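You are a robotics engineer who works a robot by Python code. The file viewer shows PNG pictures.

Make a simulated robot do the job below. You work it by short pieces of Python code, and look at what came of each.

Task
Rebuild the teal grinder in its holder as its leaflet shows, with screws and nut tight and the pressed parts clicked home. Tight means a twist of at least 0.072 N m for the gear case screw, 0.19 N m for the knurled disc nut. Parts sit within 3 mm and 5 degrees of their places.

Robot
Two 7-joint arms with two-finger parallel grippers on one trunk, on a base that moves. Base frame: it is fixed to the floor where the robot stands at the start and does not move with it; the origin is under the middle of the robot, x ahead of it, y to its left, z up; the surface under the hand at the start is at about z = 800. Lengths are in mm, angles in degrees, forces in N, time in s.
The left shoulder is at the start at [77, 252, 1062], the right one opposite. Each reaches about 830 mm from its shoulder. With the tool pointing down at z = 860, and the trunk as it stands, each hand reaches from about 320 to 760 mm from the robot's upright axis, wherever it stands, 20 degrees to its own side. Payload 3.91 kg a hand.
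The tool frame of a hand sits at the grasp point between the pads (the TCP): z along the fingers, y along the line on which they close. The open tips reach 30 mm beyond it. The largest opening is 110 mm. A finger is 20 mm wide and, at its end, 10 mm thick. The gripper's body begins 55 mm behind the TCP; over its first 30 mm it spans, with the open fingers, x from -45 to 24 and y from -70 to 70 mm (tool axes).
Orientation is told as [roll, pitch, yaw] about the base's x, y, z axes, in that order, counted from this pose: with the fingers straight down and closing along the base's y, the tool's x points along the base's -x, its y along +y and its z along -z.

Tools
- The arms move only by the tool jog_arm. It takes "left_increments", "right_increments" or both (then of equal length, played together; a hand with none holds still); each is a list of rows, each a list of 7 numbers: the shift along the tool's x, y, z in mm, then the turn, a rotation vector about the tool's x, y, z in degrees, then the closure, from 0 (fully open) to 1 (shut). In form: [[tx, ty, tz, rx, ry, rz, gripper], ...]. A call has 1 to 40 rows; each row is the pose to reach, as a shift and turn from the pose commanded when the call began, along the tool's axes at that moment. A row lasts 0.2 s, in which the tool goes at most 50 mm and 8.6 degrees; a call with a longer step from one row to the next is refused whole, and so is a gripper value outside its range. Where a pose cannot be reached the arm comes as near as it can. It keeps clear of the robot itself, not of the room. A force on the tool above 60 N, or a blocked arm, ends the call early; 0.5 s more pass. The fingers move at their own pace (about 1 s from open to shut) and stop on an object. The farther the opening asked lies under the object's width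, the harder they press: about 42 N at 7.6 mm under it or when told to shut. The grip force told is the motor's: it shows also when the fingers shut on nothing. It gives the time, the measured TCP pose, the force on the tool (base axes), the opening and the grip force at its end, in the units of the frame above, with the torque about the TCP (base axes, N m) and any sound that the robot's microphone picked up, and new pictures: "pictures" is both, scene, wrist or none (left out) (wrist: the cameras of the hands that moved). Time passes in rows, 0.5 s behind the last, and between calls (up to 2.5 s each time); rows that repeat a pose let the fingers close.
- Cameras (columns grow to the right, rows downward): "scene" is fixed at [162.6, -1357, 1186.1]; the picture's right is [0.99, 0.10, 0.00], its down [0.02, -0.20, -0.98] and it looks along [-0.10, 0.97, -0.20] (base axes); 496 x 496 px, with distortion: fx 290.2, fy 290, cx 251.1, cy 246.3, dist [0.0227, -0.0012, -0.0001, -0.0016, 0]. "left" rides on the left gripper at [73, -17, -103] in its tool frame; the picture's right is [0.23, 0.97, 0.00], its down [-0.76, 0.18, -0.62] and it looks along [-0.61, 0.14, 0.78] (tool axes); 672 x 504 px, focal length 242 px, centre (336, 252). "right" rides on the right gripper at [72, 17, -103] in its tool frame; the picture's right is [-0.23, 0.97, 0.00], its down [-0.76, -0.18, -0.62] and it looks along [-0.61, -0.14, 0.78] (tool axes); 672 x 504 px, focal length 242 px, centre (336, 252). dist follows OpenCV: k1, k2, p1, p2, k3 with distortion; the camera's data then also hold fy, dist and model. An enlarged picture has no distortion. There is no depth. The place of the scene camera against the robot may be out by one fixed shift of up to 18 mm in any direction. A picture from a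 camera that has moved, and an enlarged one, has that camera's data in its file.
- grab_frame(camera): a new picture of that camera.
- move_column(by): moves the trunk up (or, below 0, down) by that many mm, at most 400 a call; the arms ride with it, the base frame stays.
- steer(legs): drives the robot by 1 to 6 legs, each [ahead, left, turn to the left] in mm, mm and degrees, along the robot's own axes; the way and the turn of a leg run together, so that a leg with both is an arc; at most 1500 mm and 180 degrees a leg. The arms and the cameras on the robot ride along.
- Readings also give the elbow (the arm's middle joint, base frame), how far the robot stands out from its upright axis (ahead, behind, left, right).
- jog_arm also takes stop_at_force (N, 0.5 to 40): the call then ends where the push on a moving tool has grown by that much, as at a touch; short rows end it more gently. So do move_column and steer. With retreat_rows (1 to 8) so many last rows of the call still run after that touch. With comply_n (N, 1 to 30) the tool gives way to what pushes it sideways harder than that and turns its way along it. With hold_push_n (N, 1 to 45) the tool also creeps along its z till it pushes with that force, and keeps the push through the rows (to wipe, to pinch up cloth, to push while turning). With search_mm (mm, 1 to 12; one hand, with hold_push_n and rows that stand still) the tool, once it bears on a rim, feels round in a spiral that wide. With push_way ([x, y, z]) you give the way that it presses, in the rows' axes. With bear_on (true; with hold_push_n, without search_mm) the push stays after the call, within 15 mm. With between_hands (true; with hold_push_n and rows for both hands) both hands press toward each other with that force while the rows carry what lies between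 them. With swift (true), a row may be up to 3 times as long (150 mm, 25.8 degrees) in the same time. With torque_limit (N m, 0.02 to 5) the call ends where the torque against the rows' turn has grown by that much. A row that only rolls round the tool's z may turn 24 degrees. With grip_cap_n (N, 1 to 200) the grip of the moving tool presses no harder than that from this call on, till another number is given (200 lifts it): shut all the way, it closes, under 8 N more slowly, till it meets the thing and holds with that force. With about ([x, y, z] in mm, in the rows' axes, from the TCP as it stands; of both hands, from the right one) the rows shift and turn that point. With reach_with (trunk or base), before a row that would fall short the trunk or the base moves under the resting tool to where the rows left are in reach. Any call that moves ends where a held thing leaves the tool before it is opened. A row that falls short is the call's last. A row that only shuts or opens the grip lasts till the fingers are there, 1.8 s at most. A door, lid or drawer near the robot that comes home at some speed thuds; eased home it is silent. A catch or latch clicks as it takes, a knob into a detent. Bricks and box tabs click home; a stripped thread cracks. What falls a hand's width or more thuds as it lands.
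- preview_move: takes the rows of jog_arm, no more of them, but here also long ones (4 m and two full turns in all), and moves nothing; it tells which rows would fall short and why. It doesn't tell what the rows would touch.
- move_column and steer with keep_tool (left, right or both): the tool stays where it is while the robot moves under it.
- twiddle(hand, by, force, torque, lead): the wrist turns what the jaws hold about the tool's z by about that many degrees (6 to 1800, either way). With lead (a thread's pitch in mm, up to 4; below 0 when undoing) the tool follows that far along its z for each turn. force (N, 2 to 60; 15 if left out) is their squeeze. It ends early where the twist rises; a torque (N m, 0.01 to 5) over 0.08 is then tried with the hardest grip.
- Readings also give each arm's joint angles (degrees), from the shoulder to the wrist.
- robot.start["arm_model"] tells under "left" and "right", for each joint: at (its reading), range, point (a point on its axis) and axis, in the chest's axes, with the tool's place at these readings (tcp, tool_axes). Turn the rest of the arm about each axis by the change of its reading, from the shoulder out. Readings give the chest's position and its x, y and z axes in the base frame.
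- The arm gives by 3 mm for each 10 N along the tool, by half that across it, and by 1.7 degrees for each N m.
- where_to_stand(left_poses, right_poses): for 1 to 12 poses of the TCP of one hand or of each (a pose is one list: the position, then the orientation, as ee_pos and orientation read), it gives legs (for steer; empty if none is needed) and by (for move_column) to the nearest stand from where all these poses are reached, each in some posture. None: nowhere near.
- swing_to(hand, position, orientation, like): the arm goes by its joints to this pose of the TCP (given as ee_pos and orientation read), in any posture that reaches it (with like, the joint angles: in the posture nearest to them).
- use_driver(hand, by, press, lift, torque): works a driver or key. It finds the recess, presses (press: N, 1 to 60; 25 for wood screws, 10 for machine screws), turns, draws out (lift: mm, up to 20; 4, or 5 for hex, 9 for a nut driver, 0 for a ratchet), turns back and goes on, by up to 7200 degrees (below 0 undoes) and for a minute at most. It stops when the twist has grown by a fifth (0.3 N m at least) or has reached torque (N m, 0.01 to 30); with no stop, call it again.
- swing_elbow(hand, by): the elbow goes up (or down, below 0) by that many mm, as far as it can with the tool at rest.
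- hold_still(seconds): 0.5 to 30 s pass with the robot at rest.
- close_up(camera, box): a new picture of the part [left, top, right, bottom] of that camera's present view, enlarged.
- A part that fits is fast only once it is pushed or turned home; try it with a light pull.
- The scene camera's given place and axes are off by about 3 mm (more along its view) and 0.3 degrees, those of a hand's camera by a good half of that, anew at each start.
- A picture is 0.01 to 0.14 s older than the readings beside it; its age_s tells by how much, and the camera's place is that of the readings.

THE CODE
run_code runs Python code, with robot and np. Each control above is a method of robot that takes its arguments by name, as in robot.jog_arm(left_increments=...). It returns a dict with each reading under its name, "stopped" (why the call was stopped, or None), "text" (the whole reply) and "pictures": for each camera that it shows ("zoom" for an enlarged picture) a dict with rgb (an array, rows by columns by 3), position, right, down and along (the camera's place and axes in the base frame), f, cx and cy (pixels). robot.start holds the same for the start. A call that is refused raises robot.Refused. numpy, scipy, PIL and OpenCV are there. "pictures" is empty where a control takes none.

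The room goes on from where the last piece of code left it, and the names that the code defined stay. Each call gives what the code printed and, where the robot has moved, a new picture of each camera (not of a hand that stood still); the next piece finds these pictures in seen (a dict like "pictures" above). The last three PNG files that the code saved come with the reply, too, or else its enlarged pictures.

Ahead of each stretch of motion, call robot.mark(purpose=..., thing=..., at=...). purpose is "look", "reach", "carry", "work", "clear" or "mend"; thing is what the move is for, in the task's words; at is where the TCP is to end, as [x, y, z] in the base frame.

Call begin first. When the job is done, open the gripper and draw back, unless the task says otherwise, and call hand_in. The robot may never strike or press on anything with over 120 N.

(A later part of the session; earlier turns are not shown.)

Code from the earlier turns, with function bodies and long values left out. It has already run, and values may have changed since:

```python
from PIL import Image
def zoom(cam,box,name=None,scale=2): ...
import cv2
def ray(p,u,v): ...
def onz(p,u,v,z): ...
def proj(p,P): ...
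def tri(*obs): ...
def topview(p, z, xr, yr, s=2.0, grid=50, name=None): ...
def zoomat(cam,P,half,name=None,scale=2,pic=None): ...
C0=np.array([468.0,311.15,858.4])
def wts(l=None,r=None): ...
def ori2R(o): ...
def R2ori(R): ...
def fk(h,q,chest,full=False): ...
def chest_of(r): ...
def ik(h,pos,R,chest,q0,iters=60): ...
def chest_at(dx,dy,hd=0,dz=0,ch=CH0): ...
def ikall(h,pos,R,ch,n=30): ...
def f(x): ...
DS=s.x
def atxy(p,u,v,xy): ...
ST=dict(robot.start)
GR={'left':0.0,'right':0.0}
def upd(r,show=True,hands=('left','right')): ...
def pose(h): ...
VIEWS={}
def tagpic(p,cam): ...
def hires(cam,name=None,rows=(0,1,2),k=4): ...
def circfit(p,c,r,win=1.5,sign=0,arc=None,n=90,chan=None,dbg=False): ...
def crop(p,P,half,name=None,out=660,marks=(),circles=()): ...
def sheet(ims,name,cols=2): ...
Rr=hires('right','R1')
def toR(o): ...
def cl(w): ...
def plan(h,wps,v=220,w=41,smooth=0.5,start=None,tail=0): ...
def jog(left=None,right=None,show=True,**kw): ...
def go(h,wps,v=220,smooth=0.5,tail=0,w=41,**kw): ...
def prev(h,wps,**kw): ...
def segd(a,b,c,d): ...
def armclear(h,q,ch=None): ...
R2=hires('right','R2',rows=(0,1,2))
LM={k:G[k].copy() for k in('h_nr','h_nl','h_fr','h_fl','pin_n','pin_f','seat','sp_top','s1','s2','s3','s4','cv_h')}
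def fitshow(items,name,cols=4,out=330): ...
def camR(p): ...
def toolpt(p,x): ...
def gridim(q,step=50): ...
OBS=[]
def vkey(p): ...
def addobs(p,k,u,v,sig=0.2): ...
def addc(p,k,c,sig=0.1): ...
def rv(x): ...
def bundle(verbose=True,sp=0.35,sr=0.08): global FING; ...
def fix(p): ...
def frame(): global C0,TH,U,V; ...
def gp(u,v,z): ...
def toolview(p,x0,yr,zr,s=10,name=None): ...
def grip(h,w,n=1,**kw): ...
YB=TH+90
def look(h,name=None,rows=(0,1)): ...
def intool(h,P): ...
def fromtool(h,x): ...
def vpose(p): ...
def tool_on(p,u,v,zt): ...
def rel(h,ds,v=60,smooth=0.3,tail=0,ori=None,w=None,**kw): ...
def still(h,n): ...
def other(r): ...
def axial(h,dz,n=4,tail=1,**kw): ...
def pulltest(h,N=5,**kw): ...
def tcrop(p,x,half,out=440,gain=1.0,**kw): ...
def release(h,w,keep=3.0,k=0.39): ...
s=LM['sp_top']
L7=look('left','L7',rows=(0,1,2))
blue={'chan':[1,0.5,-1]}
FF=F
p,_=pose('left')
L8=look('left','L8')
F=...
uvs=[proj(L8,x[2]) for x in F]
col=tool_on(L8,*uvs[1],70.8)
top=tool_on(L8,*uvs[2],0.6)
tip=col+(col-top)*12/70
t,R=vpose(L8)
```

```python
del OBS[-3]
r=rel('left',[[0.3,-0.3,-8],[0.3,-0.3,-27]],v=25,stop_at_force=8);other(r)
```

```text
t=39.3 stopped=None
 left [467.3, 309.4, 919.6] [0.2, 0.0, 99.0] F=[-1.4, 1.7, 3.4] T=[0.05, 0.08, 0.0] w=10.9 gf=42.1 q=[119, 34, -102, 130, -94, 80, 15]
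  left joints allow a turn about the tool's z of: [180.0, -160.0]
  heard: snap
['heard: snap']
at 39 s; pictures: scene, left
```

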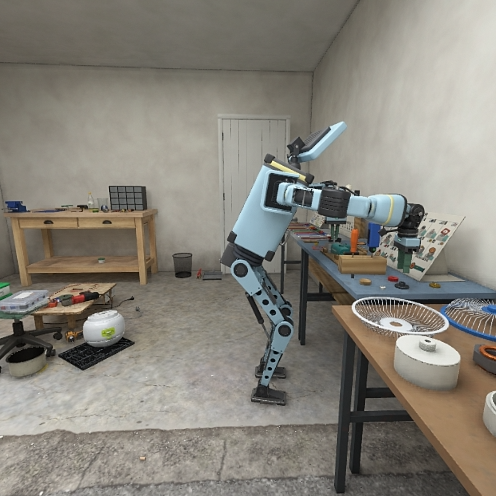

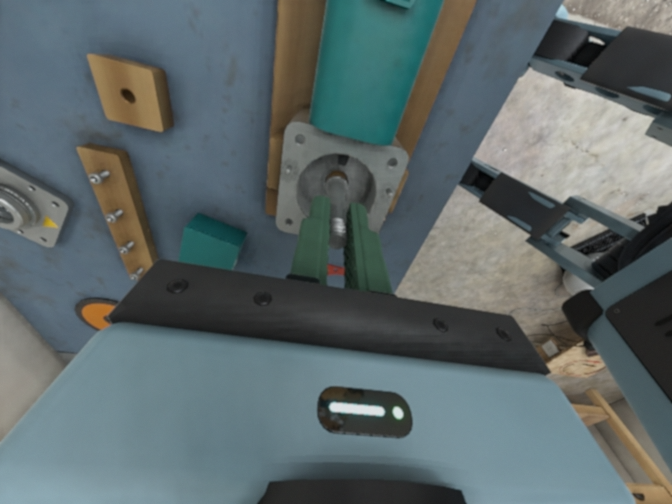

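```python
robot.mark(purpose='work',thing='spindle',at=[467.3,309.4,918.5])
r=jog(left=still('left',6),hold_push_n=25);other(r)
```

```text
t=40.6 stopped=None
 left [467.3, 309.3, 919.6] [0.0, -0.2, 98.7] F=[-3.5, 3.1, 23.0] T=[0.16, 0.07, 0.02] w=10.9 gf=41.7 q=[119, 34, -102, 130, -94, 80, 15]
  left_mean force: [-3.2, 2.9, 21.65]
  right_mean force: [-0.11, 0.15, -0.05]
  left joints allow a turn about the tool's z of: [180.0, -160.0]
[]
at 41 s; pictures: scene
```

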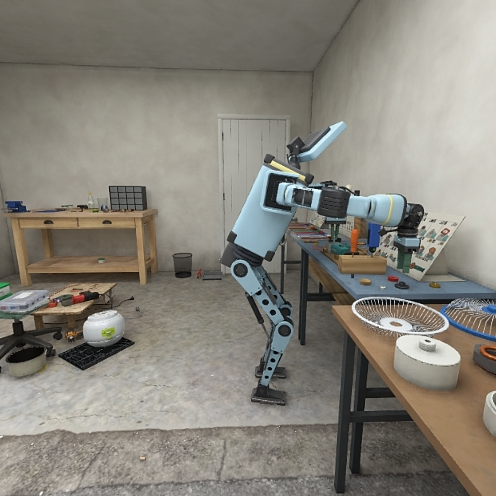

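```python
def pulltest(h,N=5,k=0.39,**kw):
    F=ST[h+'_contact_force'][2];return axial(h,-(F+N)*k,n=4,tail=2,**kw)
r=pulltest('left',5)
L9=look('left','L9')
sheet([tcrop(L9,[0,0,75],130,out=700,gain=1.5)],'b.png',1)
```

```text
t=41.9 stopped=None
 left [467.5, 309.5, 919.6] [0.1, -0.1, 98.7] F=[-1.4, -0.8, -7.3] T=[0.02, -0.06, -0.05] w=10.9 gf=42.2 q=[119, 34, -102, 130, -94, 80, 15]
  left_mean force: [-0.58, -0.8, -6.57]
  right_mean force: [-0.24, 0.07, -0.01]
  left joints allow a turn about the tool's z of: [180.0, -160.0]
[]
at 42 s; pictures: scene, b.png
```

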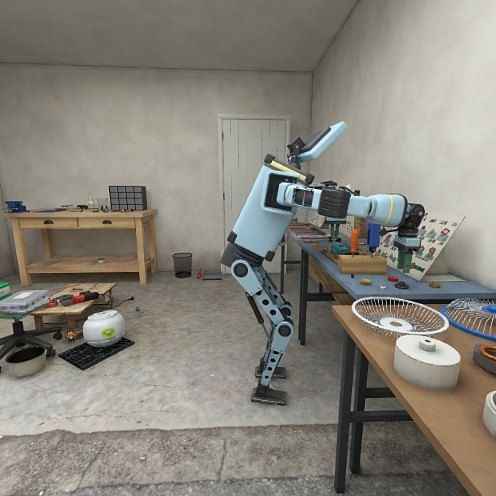

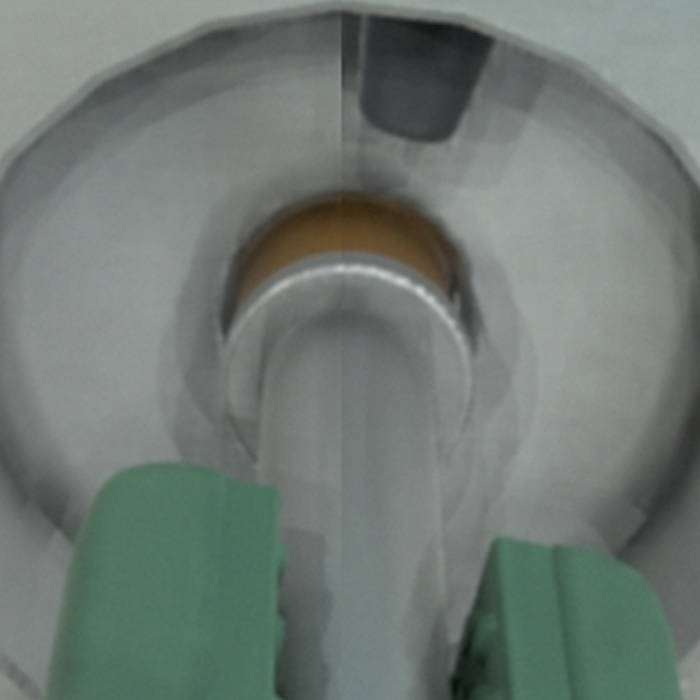

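```python
robot.mark(purpose='clear',thing='spindle',at=[467,309,965])
g=GR['left'];r=jog(left=[[0,0,2.2,0,0,0,g],[0,0,2.2,0,0,0,cl(30)]]);other(r)
p,_=pose('left')
robot.mark(purpose='reach',thing='gasket',at=[430,520,985])
go('left',[([p[0],p[1],975],YB,40,150),([450,420,1000],50,75),([430,520,985],0,100)])
fix(R2)
F=fitshow([(R2,[631.5,-238.5,818],6.6,1.5,{'sign':1}),(R2,[631.5,-238.5,818],11,1.5,{}),(R2,[631.5,-238.5,807],25,2,{})],'a.png',cols=3,out=440)
Z=zoom('scene',[394,272,414,292]);Z['position']=Z['position']+DS+[-1.8,-1.9,2.3]
Image.fromarray(Z['rgb']).resize((992,992),Image.LANCZOS).save('b.png')
```

```text
t=42.7 stopped=None
 left [468.2, 310.4, 919.4] [0.0, -0.1, 98.7] F=[0.2, 0.6, -0.4] T=[0.02, -0.03, 0.02] w=29.9 gf=0.1 q=[119, 34, -102, 130, -94, 80, 15]
  left joints allow a turn about the tool's z of: [180.0, -160.0]
[]
t=46.4 stopped=None
 left [428.9, 519.3, 984.4] [-0.1, 0.1, 0.1] F=[0.4, -0.8, -0.7] T=[0.0, 0.01, 0.01] w=100.0 gf=0.1 q=[122, 81, -91, 142, -85, 92, -118]
  left joints allow a turn about the tool's z of: [50.0, -290.0]
0 [631.5, -238.5, 818] [ 631.66 -239.43  818.  ] 6.3 0.02
1 [631.5, -238.5, 818] [ 631.61 -239.58  818.  ] 10.75 0.09
2 [631.5, -238.5, 807] [ 631.64 -239.42  807.  ] 23.94 0.04
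at 46 s; pictures: scene, left, a.png, b.png
```

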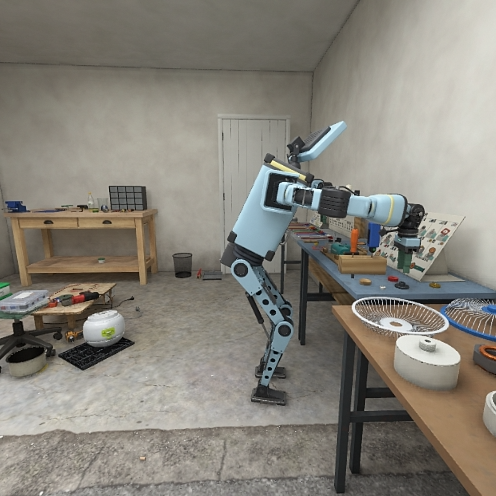

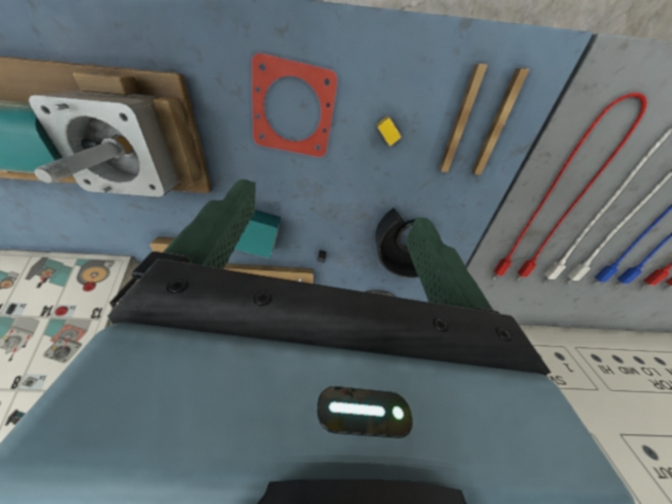

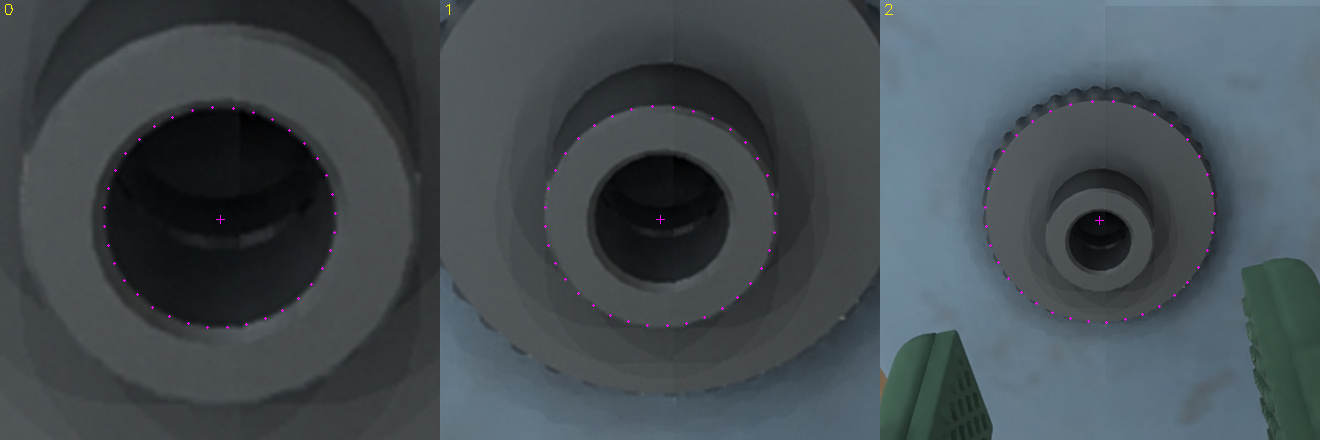

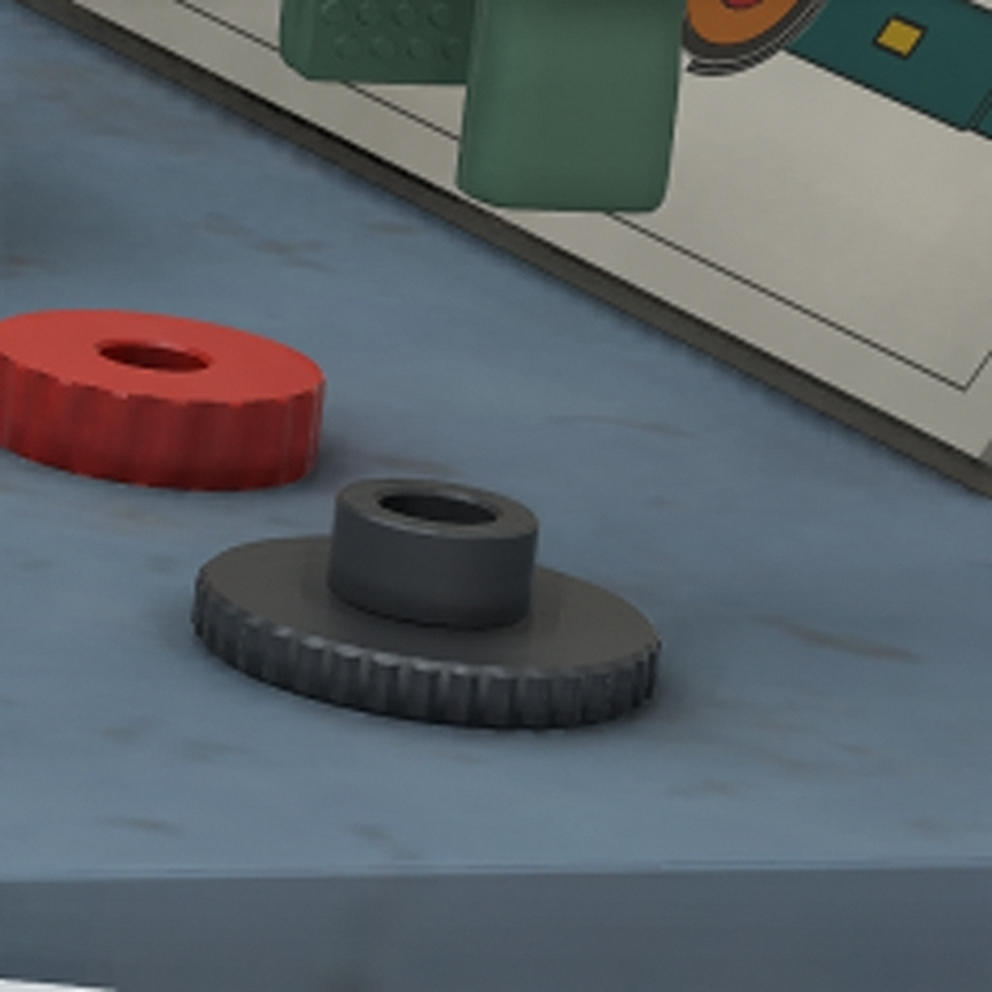

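```python
L10=look('left','L10')
LM['spn']=gp(0,0,919)
FL=fitshow([(L10,'spn',4.95,2,{}),(L10,'h_fr',3.4,1.2,{}),(L10,'h_nr',3.4,1.2,{}),(L10,'h_fl',3.4,1.2,{}),(L10,'h_nl',3.4,1.2,{})],'a.png',cols=5,out=260)
robot.mark(purpose='reach',thing='gear',at=[631.6,-239.5,839])
go('right',[([631.6,-239.5,865],0,36),([631.6,-239.5,839],0,36,100)])
R3=look('right','R3')
F=fitshow([(R3,[631.6,-239.5,818],6.3,1.5,{'sign':1}),(R3,[631.6,-239.5,818],10.8,1.5,{})],'b.png',cols=3,out=330)
print(intool('right',F[0][2]),intool('right',F[1][2]))
```

```text
0 spn [466.48 310.76 919.  ] 4.96 0.03
1 h_fr [501.9  284.35 860.74] 3.31 0.04
2 h_nr [440.64 275.43 860.74] 3.35 0.03
3 h_fl [493.   345.48 860.74] 3.34 0.04
4 h_nl [431.7  336.53 860.74] 3.38 0.04
t=48.3 stopped=None
 right [631.4, -239.7, 838.9] [-0.3, 0.1, -0.1] F=[-0.6, 0.1, -0.2] T=[-0.02, 0.04, -0.01] w=36.0 gf=0.1 q=[100, 62, -90, 86, 83, -77, 24]
  right joints allow a turn about the tool's z of: [140.0, -190.0]
0 [631.6, -239.5, 818] [ 631.7  -238.67  818.  ] 6.36 0.0
1 [631.6, -239.5, 818] [ 631.82 -238.72  818.  ] 11.01 0.04
[-0.33576722  1.14449677 20.89373967] [-0.45112894  1.08779933 20.89383519]
at 48 s; pictures: scene, right, a.png, b.png
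```

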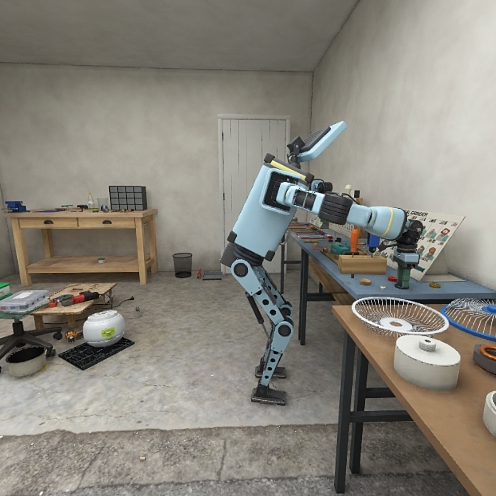

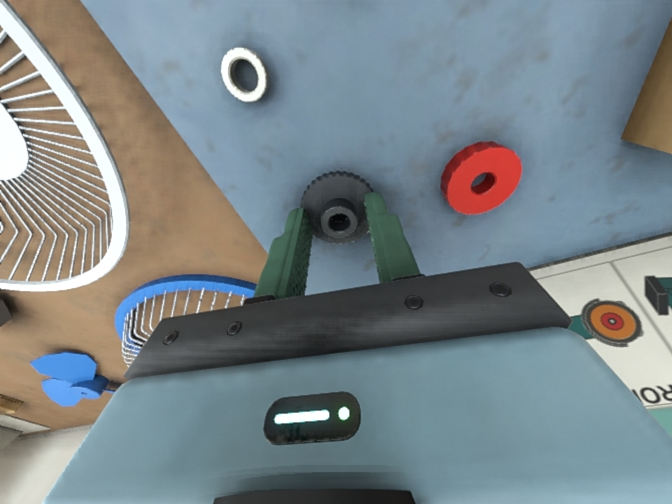

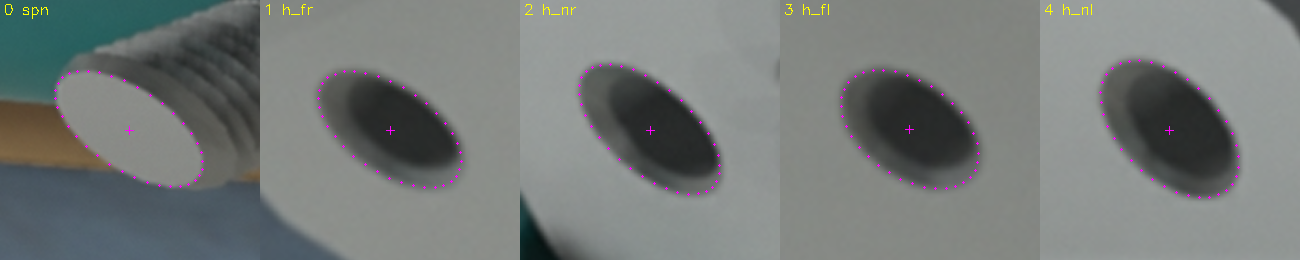

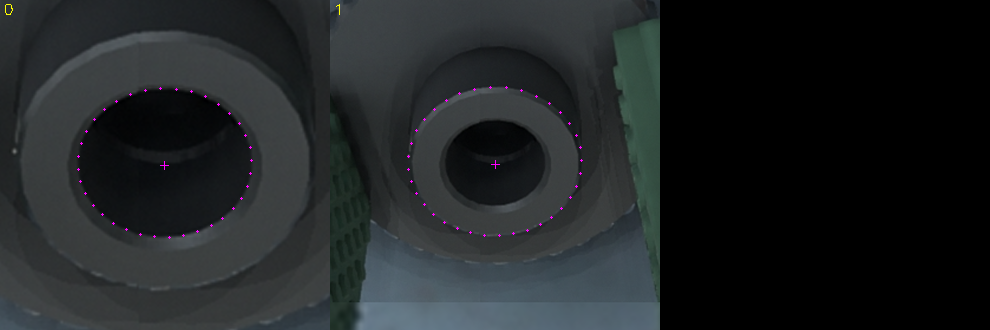

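```python
for x in FL: addc(*x,0.12)
F=fitshow([(R3,'spacer',10,1.5,{'sign':-1}),(R3,'nut',19.9,2,{'chan':[-1,0,1]})],'a.png',cols=2,out=200)
for x in F: addc(*x,0.15)
grip('right',0)
robot.mark(purpose='carry',thing='gear',at=gp(0,0,888).tolist())
p,_=pose('right')
wp=[([p[0],p[1],900],0),([610,-205,1085],0),([560,-50,1095],0),([510,100,1080],0),(gp(0,0,1000),0),(gp(0,0,966),0,None,100)]
go('right',wp);print(ST['right_elbow'])
R4=look('right','R4');L11=look('left','L11')
sheet([tcrop(R4,[0,0,60],330,out=660,gain=1.3),crop(L11,gp(0,0,925),200)],'b.png',2)
```

```text
0 spacer [ 552.54 -265.39  806.31] 9.8 0.1
1 nut [ 630.28 -153.48  809.69] 19.83 0.03
t=48.9 stopped=None
 right [631.4, -239.5, 838.9] [-0.2, 0.1, -0.1] F=[0.1, 0.5, -0.2] T=[0.05, -0.01, -0.04] w=21.2 gf=42.3 q=[100, 63, -89, 86, 83, -76, 24]
  left_mean force: [0.04, -0.06, -0.24]
  right_mean force: [-0.08, 0.29, 0.18]
  right joints allow a turn about the tool's z of: [140.0, -190.0]
t=53.9 stopped=None
 right [466.3, 307.8, 965.4] [0.1, 0.1, 0.3] F=[0.0, -0.3, -2.0] T=[-0.02, 0.01, 0.0] w=21.1 gf=42.0 q=[119, -4, -92, 99, 93, -87, 103]
  right joints allow a turn about the tool's z of: [70.0, -270.0]
[506.0, 2.3, 1165.5]
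at 54 s; pictures: scene, right, a.png, b.png
```

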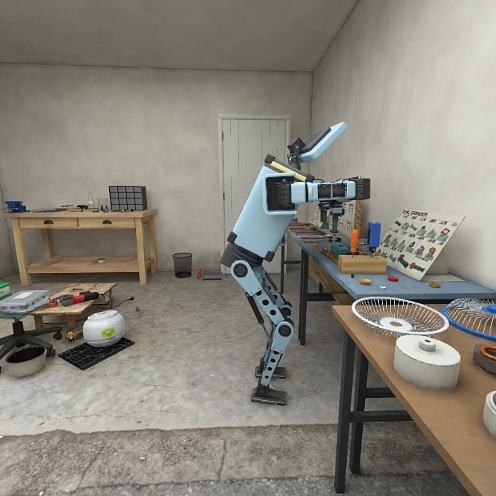

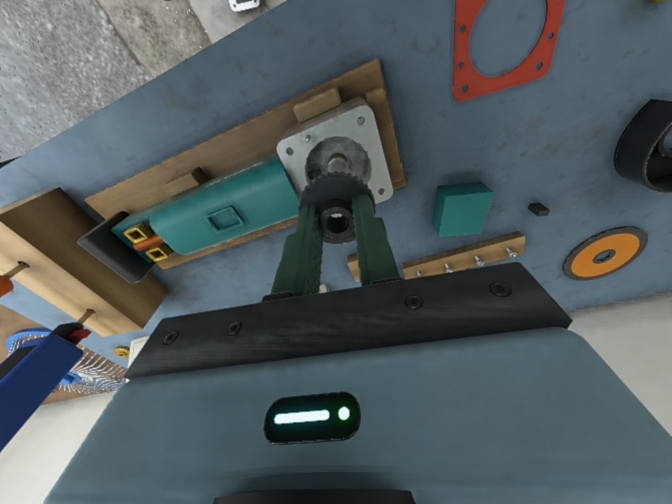

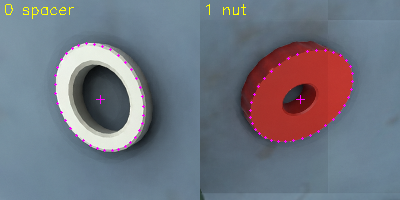

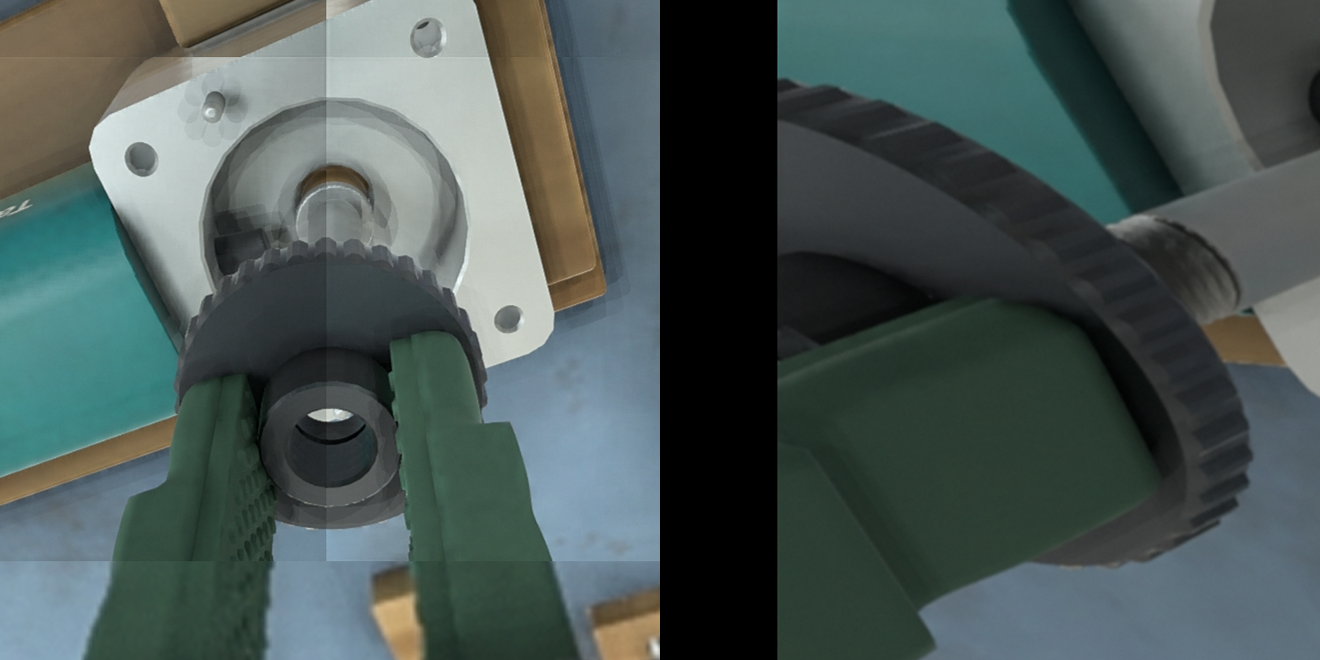

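```python
def hires(cam,name=None,rows=(0,1,2),k=4):
    base=robot.grab_frame(camera=cam)['pictures'][cam]
    w,h=672//k,504//k
    im=cv2.resize(base['rgb'],None,fx=k,fy=k,interpolation=cv2.INTER_CUBIC);ref=im.copy()
    for l,t in [(i*w,j*h) for j in rows for i in range(k)]+[(252,130)]:
        z=robot.close_up(camera=cam,box=[l,t,l+w,t+h])['pictures']['zoom']
        sl=(slice(t*k,t*k+504),slice(l*k,l*k+672));a=z['rgb'].astype(np.float32);gain=ref[sl].reshape(-1,3).mean(0)/a.reshape(-1,3).mean(0)
        im[sl]=np.clip(a*gain+.5,0,255).astype(np.uint8)
    p=dict(base);p['rgb']=im;p['f']=z['f'];p['cx']=base['cx']*k;p['cy']=base['cy']*k
    tagpic(p,cam)
    if name: VIEWS[name]=p
    return p
def tcrop(p,x,half,out=440,gain=1.0,**kw):
    t,R=vpose(p);q=crop(p,t+R@np.array(x,float),half,out=out,**kw);q['im']=np.clip(q['im']*float(gain),0,255).astype(np.uint8);return q
R4=look('right','R4')
F=fitshow([(R4,fromtool('right',[-0.3,0,20.9]),6.35,1.2,{'sign':1}),(R4,fromtool('right',[-0.3,0,20.9]),11,1.2,{'arc':(120,240)}),(R4,gp(0,0,848.8),9,1.5,{'arc':(90,270)}),(R4,'h_nl',3.4,1.5,{}),(R4,'h_nr',3.4,1.5,{}),(R4,'h_fl',3.4,1.5,{})],'a.png',cols=3)
uvs=[proj(R4,x[2]) for x in F];print(tool_on(R4,*uvs[0],20.9))
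```

```text
0 [466.56332763 307.83785666 944.49954007] [467.2  307.64 944.5 ] 7.04 0.06
1 [466.56332763 307.83785666 944.49954007] [466.25 307.63 944.5 ] 10.52 0.06
2 [466.25168537 309.1983473  848.8       ] [467.5 309.3 848.8] 9.07 0.07
3 h_nl [432.01 335.36 860.74] 3.46 0.03
4 h_nr [440.92 273.91 860.74] 3.45 0.01
5 h_fl [493.37 344.28 860.74] 3.43 0.03
[-0.93950595 -0.20334272 20.9       ]
at 54 s; pictures: a.png
```

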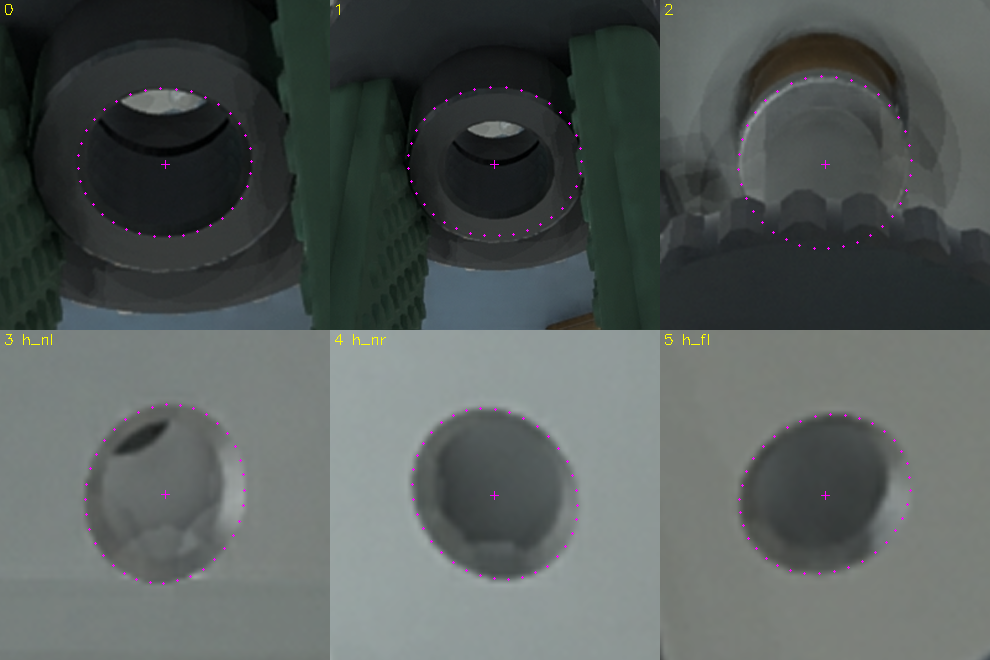

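```python
for i in(3,4,5): addc(*F[i],0.1)
r=rel('right',[[0,1.5,-4],[0,1.5,-40],[0,1.5,-80]],v=25,stop_at_force=10);other(r)
```

```text
t=57.7 stopped=None
 right [465.9, 308.9, 887.3] [0.1, -0.2, 0.3] F=[2.5, -0.6, 7.0] T=[-0.02, -0.02, -0.01] w=21.1 gf=42.4 q=[112, -5, -99, 97, 85, -82, 102]
  right joints allow a turn about the tool's z of: [70.0, -270.0]
[]
at 58 s; pictures: scene, right
```

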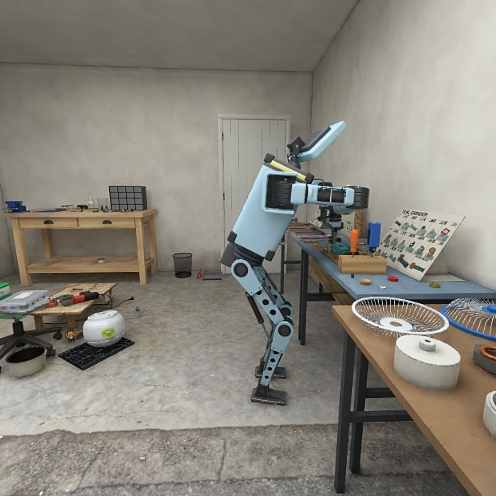

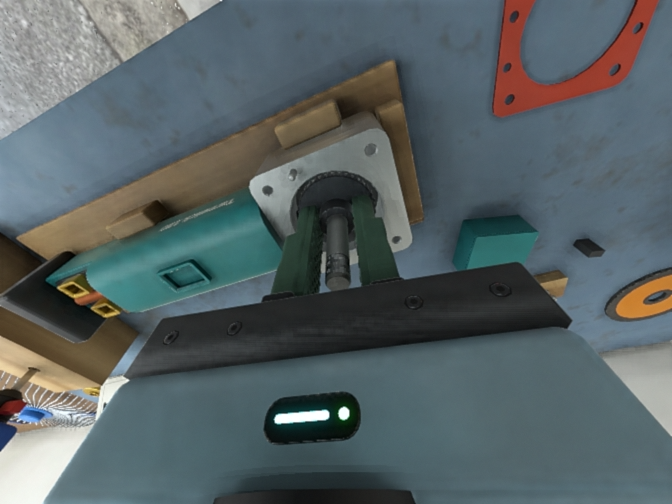

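```python
robot.mark(purpose='work',thing='gear',at=[465.9,308.9,887])
r=jog(right=still('right',5),hold_push_n=28);other(r)
```

```text
t=58.9 stopped=None
 right [465.9, 309.0, 886.9] [0.1, -0.3, 0.4] F=[3.1, -3.2, 25.9] T=[-0.18, 0.01, 0.04] w=21.2 gf=41.6 q=[112, -5, -99, 97, 85, -82, 102]
  left_mean force: [0.19, 0.12, 0.02]
  right_mean force: [2.49, -2.93, 22.92]
  right joints allow a turn about the tool's z of: [70.0, -270.0]
[]
at 59 s; pictures: scene
```

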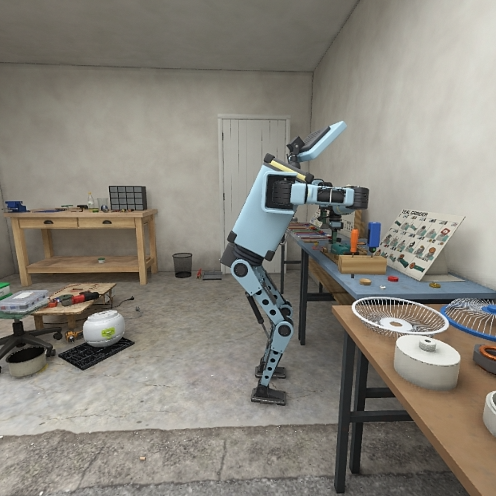

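```python
robot.mark(purpose='clear',thing='gear',at=[466,309,970])
release('right',28)
bundle(False);frame();s=LM['spacer'];print(s)
p,_=pose('right')
robot.mark(purpose='reach',thing='spacer',at=[s[0],s[1],831.8])
go('right',[([p[0],p[1],975],0,28,180),([490,130,1075],0,34),([520,-50,1085],0,34),([548,-215,1070],0,34),([s[0],s[1],900],0,34),([s[0],s[1],845],0,34,150)])
R5=look('right','R5');L12=look('left','L12')
F=fitshow([(R5,'spacer',9.8,1.5,{'sign':-1}),(R5,'spacer',6.8,1.5,{'sign':1})],'a.png',cols=2);print(intool('right',F[0][2]))
sheet([crop(L12,gp(0,0,870),260,circles=[(gp(0,0,866.3),11),(gp(0,0,854.5),24)])],'b.png',1)
```

```text
t=60.0 stopped=None
 right [465.9, 309.8, 889.3] [0.0, -0.3, 0.4] F=[0.4, -1.0, 7.2] T=[-0.05, 0.05, -0.02] w=28.3 gf=0.7 q=[112, -5, -99, 97, 85, -82, 102]
  right joints allow a turn about the tool's z of: [70.0, -270.0]
[]
[466.4  309.23 860.83] 8.47
[ 552.85964922 -265.08026644  807.24889384]
t=65.2 stopped=None
 right [548.9, -265.9, 840.5] [0.2, 0.0, -0.3] F=[-0.3, 0.4, -0.5] T=[0.01, 0.0, -0.01] w=34.2 gf=0.0 q=[98, 77, -91, 102, 82, -74, 27]
  right joints allow a turn about the tool's z of: [140.0, -190.0]
0 spacer [ 551.84 -265.18  807.25] 9.89 0.03
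1 spacer [ 551.75 -265.15  807.25] 6.26 0.0
[-2.93978276  0.62274486 33.25348253]
at 65 s; pictures: scene, right, a.png, b.png
```

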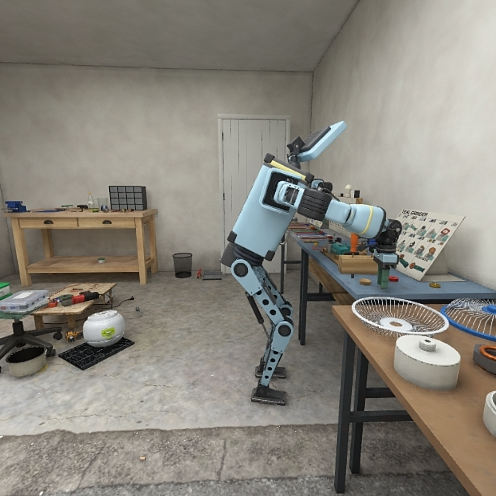

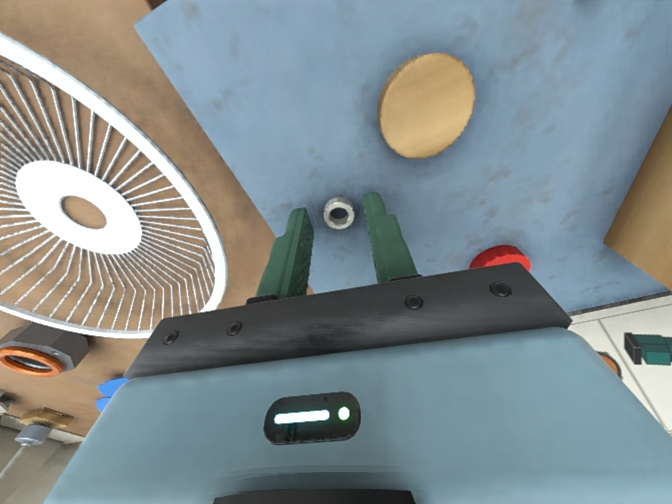

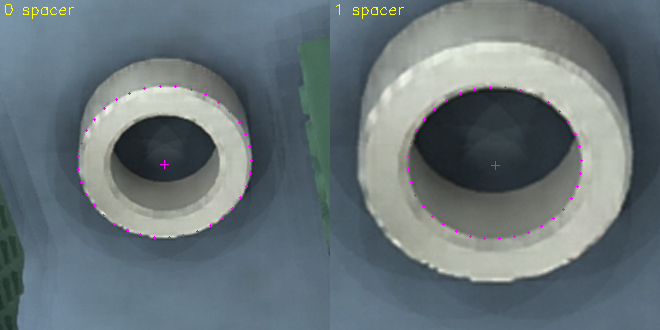

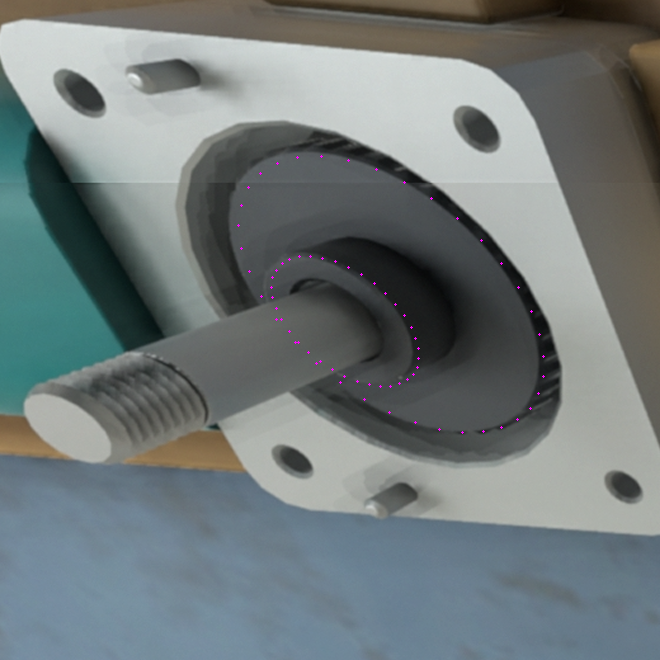

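```python
L12['tcp']=L10['tcp'];fix(L12);fix(L10)
F2=fitshow([(L12,gp(0,0,867.5),11,1.5,{'arc':(60,300)}),(L12,gp(0,0,856),24,1.5,{})],'b.png',cols=2)
for x in F2: print(atxy(L12,*proj(L12,x[2]),C0[:2]))
addc(*F[0],0.1)
rel('right',[[2.9,0.7,-3],[2.9,0.7,-8.6]],v=40)
grip('right',0)
R6=look('right','R6',rows=())
F=fitshow([(R6,[551.8,-265.2,807.25],6.26,1.5,{'sign':1})],'a.png',cols=2);sp_t=intool('right',F[0][2]);print(sp_t)
robot.mark(purpose='carry',thing='spacer',at=gp(0,0,899).tolist())
p,_=pose('right')
wp=[([p[0],p[1],900],0),([545,-215,1075],0),([520,-50,1085],0),([495,100,1075],0),(gp(0,0,1000),0),(gp(0,0,962),0,None,100)]
go('right',wp)
R7=look('right','R7')
sheet([tcrop(R7,[0,0,60],330,out=660,gain=1.3)],'c.png',1)
```

```text
0 [466.40129413 309.23464071 867.5       ] [465.7  307.83 867.5 ] 11.1 0.13
1 [466.40129413 309.23464071 856.        ] [465.47 307.92 856.  ] 24.24 0.03
[465.3 308.6 868.4]
[465.1 308.5 856.7]
t=66.1 stopped=None
 right [553.9, -265.0, 831.3] [0.0, 0.0, -0.4] F=[-0.4, -0.4, 0.0] T=[0.04, -0.02, 0.04] w=34.2 gf=0.1 q=[98, 76, -91, 101, 82, -72, 27]
  right joints allow a turn about the tool's z of: [140.0, -190.0]
t=66.9 stopped=None
 right [553.9, -264.9, 831.2] [0.0, 0.0, -0.4] F=[0.7, 0.2, 0.7] T=[0.0, 0.01, 0.05] w=18.4 gf=42.1 q=[97, 76, -91, 101, 82, -72, 27]
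  left_mean force: [-0.19, -0.09, -0.12]
  right_mean force: [0.25, 0.14, 0.07]
  right joints allow a turn about the tool's z of: [140.0, -190.0]
0 [551.8, -265.2, 807.25] [ 553.34 -264.76  807.25] 6.27 0.01
[ 0.5638506   0.13936504 23.95      ]
t=71.8 stopped=None
 right [462.3, 308.7, 963.5] [0.1, -0.1, 0.2] F=[0.2, -0.4, 0.3] T=[-0.01, 0.01, -0.03] w=18.4 gf=42.5 q=[118, -4, -92, 99, 92, -88, 103]
  right joints allow a turn about the tool's z of: [70.0, -270.0]
at 72 s; pictures: scene, right, b.png, a.png, c.png
```

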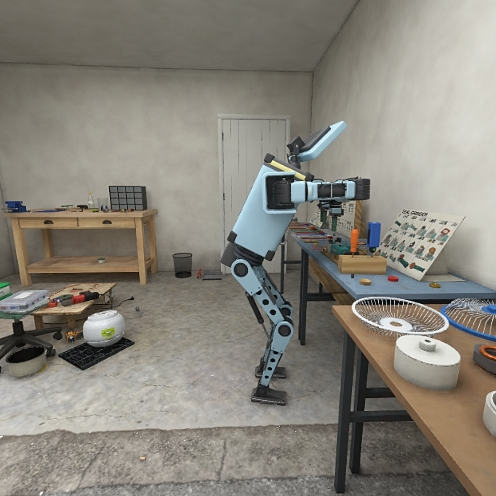

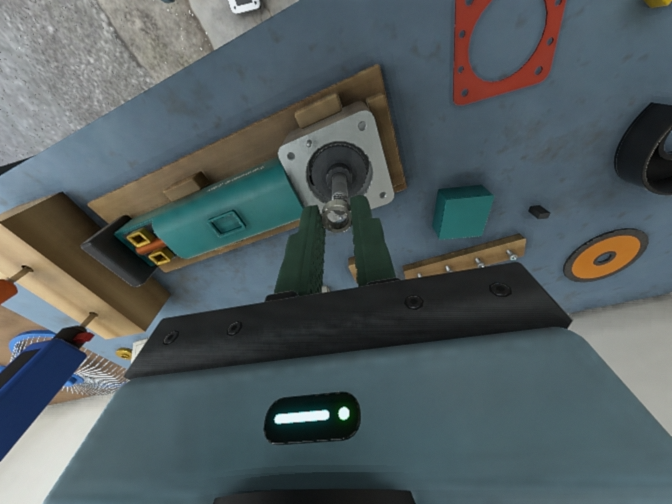

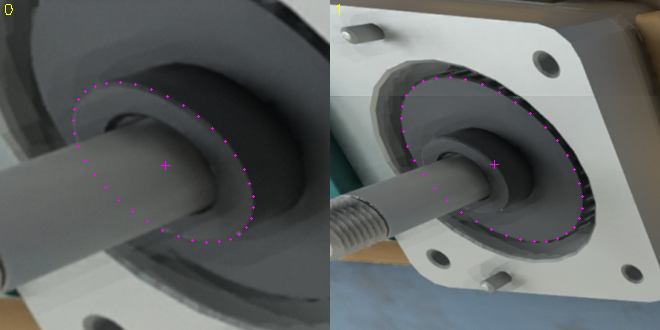

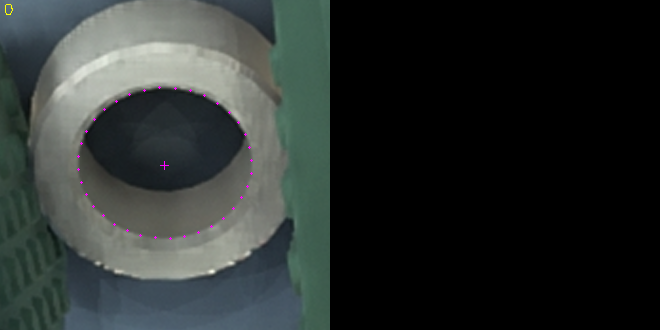

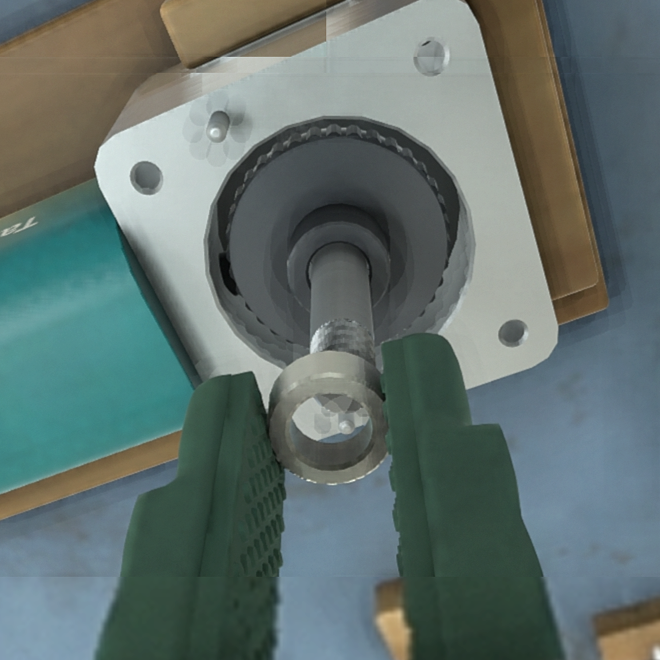

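```python
CR={'right':ori2R([0,0,0.4]),'left':ori2R([0,0,0.1])}
_plan=plan
def plan(h,wps,v=220,w=41,smooth=0.5,start=None,tail=0): return _plan(h,wps,v,w,smooth,start or (pose(h)[0],CR[h]),tail)
_jog=jog
def jog(left=None,right=None,show=True,**kw):
    r=_jog(left,right,show,**kw)
    for h,rows in(('left',left),('right',right)):
        if rows:
            if np.abs(np.array(rows)[:,3:6]).max()>1e-3:
                CR[h]=CR[h]@rv(rows[-1][3:6]) if not r['stopped'] else pose(h)[1]
            if 'comply_n' in kw: CR[h]=pose(h)[1]
    return r
F=fitshow([(R7,fromtool('right',sp_t),6.27,0.8,{}),(R7,fromtool('right',sp_t),9.9,0.8,{'arc':(-60,60)}),(R7,gp(0,0,868),11,1.5,{'arc':(60,300)}),(R7,'h_nl',3.4,1.5,{}),(R7,'h_nr',3.4,1.5,{}),(R7,'h_fl',3.4,1.5,{})],'a.png',cols=3)
off=np.mean([x[2]-LM[x[1]] for x in F[3:]],0);print('view offset',off)
print('spacer',fromtool('right',sp_t),'target',C0+off)
```

```text
0 [461.77732118 308.87934205 939.54933209] [461.84 308.87 939.55] 6.32 0.02
1 [461.77732118 308.87934205 939.54933209] [462.63 308.67 939.55] 9.19 0.07
2 [466.40129413 309.23464071 868.        ] [466.46 310.05 868.  ] 11.02 0.03
3 h_nl [431.58 336.   860.81] 3.1 0.09
4 h_nr [440.45 275.07 860.83] 3.43 0.01
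5 h_fl [492.51 345.52 860.83] 3.43 0.02
view offset [0.18820927 0.92660983 0.        ]
spacer [461.77732118 308.87934205 939.54933209] target [466.58950341 310.16125054 860.82706547]
at 72 s; pictures: a.png
```

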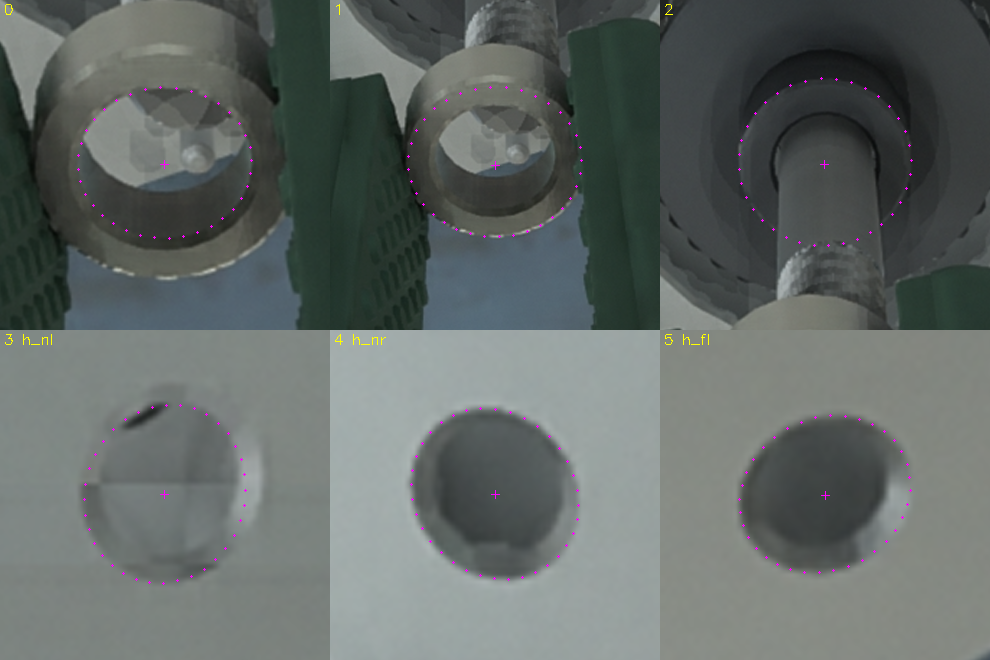

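```python
for i in(4,5): addc(*F[i],0.1)
r=rel('right',[[4.6,1.25,-6],[4.6,1.25,-40],[4.6,1.25,-66.5]],v=25,stop_at_force=10);other(r)
```

```text
t=73.6 stopped=stopped in row 6 (right hand): the force on the tool changed by as much as was asked; the commanded pose now lies on the row's line, as far along as the tool got
 right [468.7, 310.0, 950.3] [0.0, -0.1, 0.2] F=[0.8, 0.7, 0.2] T=[0.02, 0.0, 0.0] w=18.4 gf=42.2 q=[117, -5, -94, 98, 91, -86, 102]
  right joints allow a turn about the tool's z of: [70.0, -270.0]
  stopped in row 6 (right hand): the force on the tool changed by as much as was asked; the commanded pose now lies on the row's line, as far along as the tool got
["stopped in row 6 (right hand): the force on the tool changed by as much as was asked; the commanded pose now lies on the row's line, as far along as the tool got"]
at 74 s; pictures: scene, right
```

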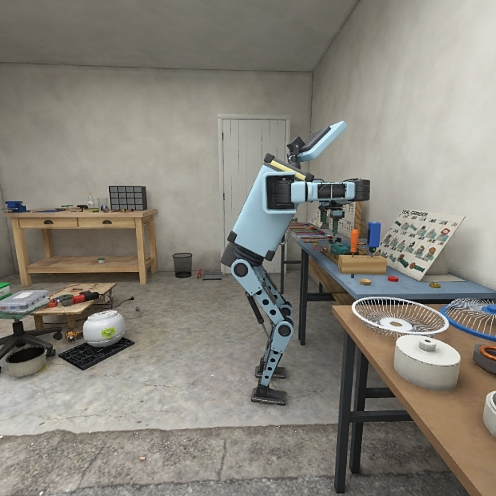

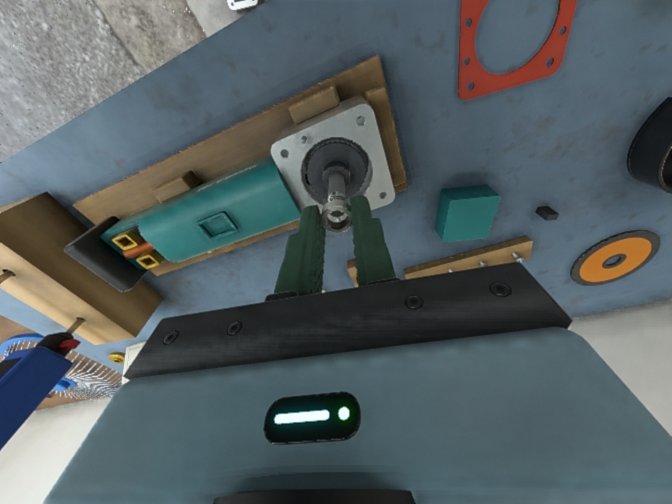

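```python
R8=look('right','R8',rows=(0,))
def caseoff(p,keys=('h_nl','h_nr','h_fl','h_fr'),r=3.43,z=None):
    o=[]
    for k in keys:
        P=LM[k].copy()
        if z: P[2]=z
        c,rr,e=circfit(p,P,r,1.6)
        if abs(rr-r)<0.15 and e<0.07: o.append(c-P)
    print('case offsets',np.round(o,2).tolist());return np.mean(o,0)
off=caseoff(R8)
F=fitshow([(R8,fromtool('right',sp_t),6.27,0.8,{}),(R8,gp(0,0,868),11,1.5,{'arc':(60,300)})],'a.png',cols=2,out=440)
print('spacer',fromtool('right',sp_t),'target',C0+off)
```

```text
case offsets [[0.2, 1.0, 0.0], [0.29, 1.27, 0.0], [-0.01, 1.12, 0.0]]
0 [468.17746758 310.1375419  926.34905237] [468.49 310.15 926.35] 6.18 0.04
1 [466.40129413 309.23464071 868.        ] [466.52 310.2  868.  ] 11.0 0.03
spacer [468.17746758 310.1375419  926.34905237] target [466.56280729 310.36425792 860.82706547]
at 74 s; pictures: a.png
```

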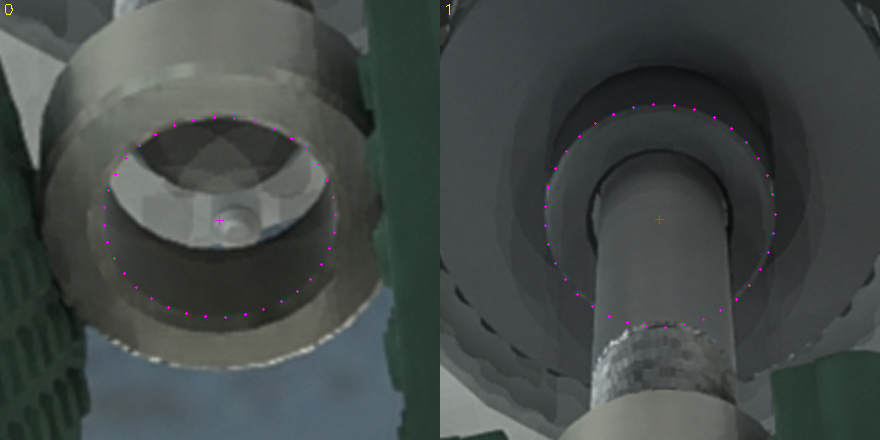

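```python
r=rel('right',[[-1.5,0.1,0.6],[-1.5,0.1,-3],[-1.5,0.1,-53]],v=25,smooth=0.2,stop_at_force=10);other(r)
```

```text
t=77.0 stopped=stopped in row 13 (right hand): the force on the tool changed by as much as was asked; the commanded pose now lies on the row's line, as far along as the tool got
 right [466.5, 309.9, 901.9] [0.1, -0.2, 0.0] F=[-0.2, -0.6, 1.6] T=[0.0, -0.02, 0.01] w=18.4 gf=42.2 q=[113, -5, -98, 98, 86, -83, 103]
  right joints allow a turn about the tool's z of: [70.0, -270.0]
  stopped in row 13 (right hand): the force on the tool changed by as much as was asked; the commanded pose now lies on the row's line, as far along as the tool got
["stopped in row 13 (right hand): the force on the tool changed by as much as was asked; the commanded pose now lies on the row's line, as far along as the tool got"]
at 77 s; pictures: scene, right
```

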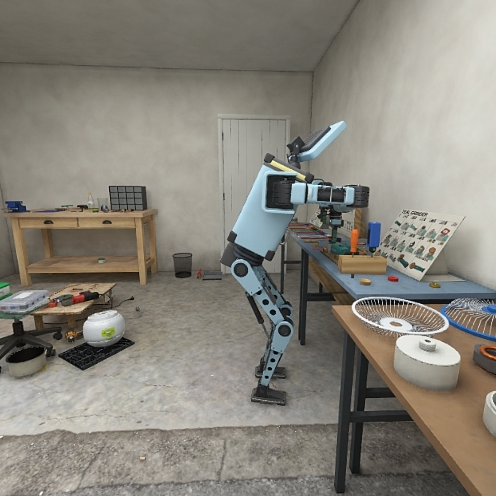

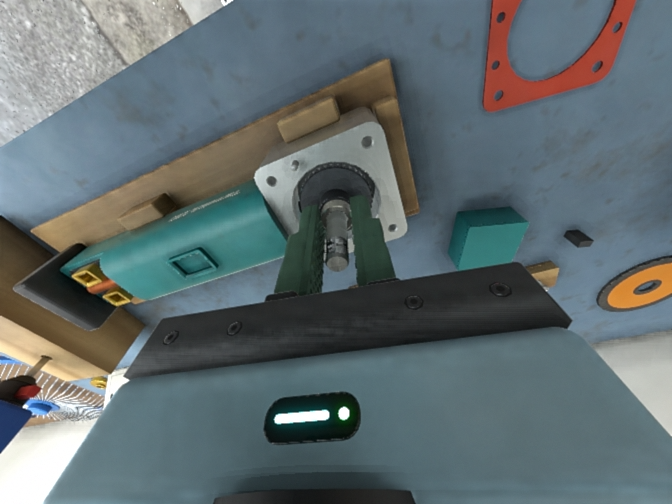

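```python
L13=look('left','L13',rows=(0,1));R9=look('right','R9',rows=(0,))
q=crop(L13,gp(0,0,872),130,circles=[(gp(0,0,868.4),11)]);q['im']=np.clip(q['im']*1.5,0,255).astype(np.uint8)
sheet([q,tcrop(R9,[0,0,28],130,out=660,gain=1.8)],'a.png')
```

```text
at 77 s; pictures: a.png
```

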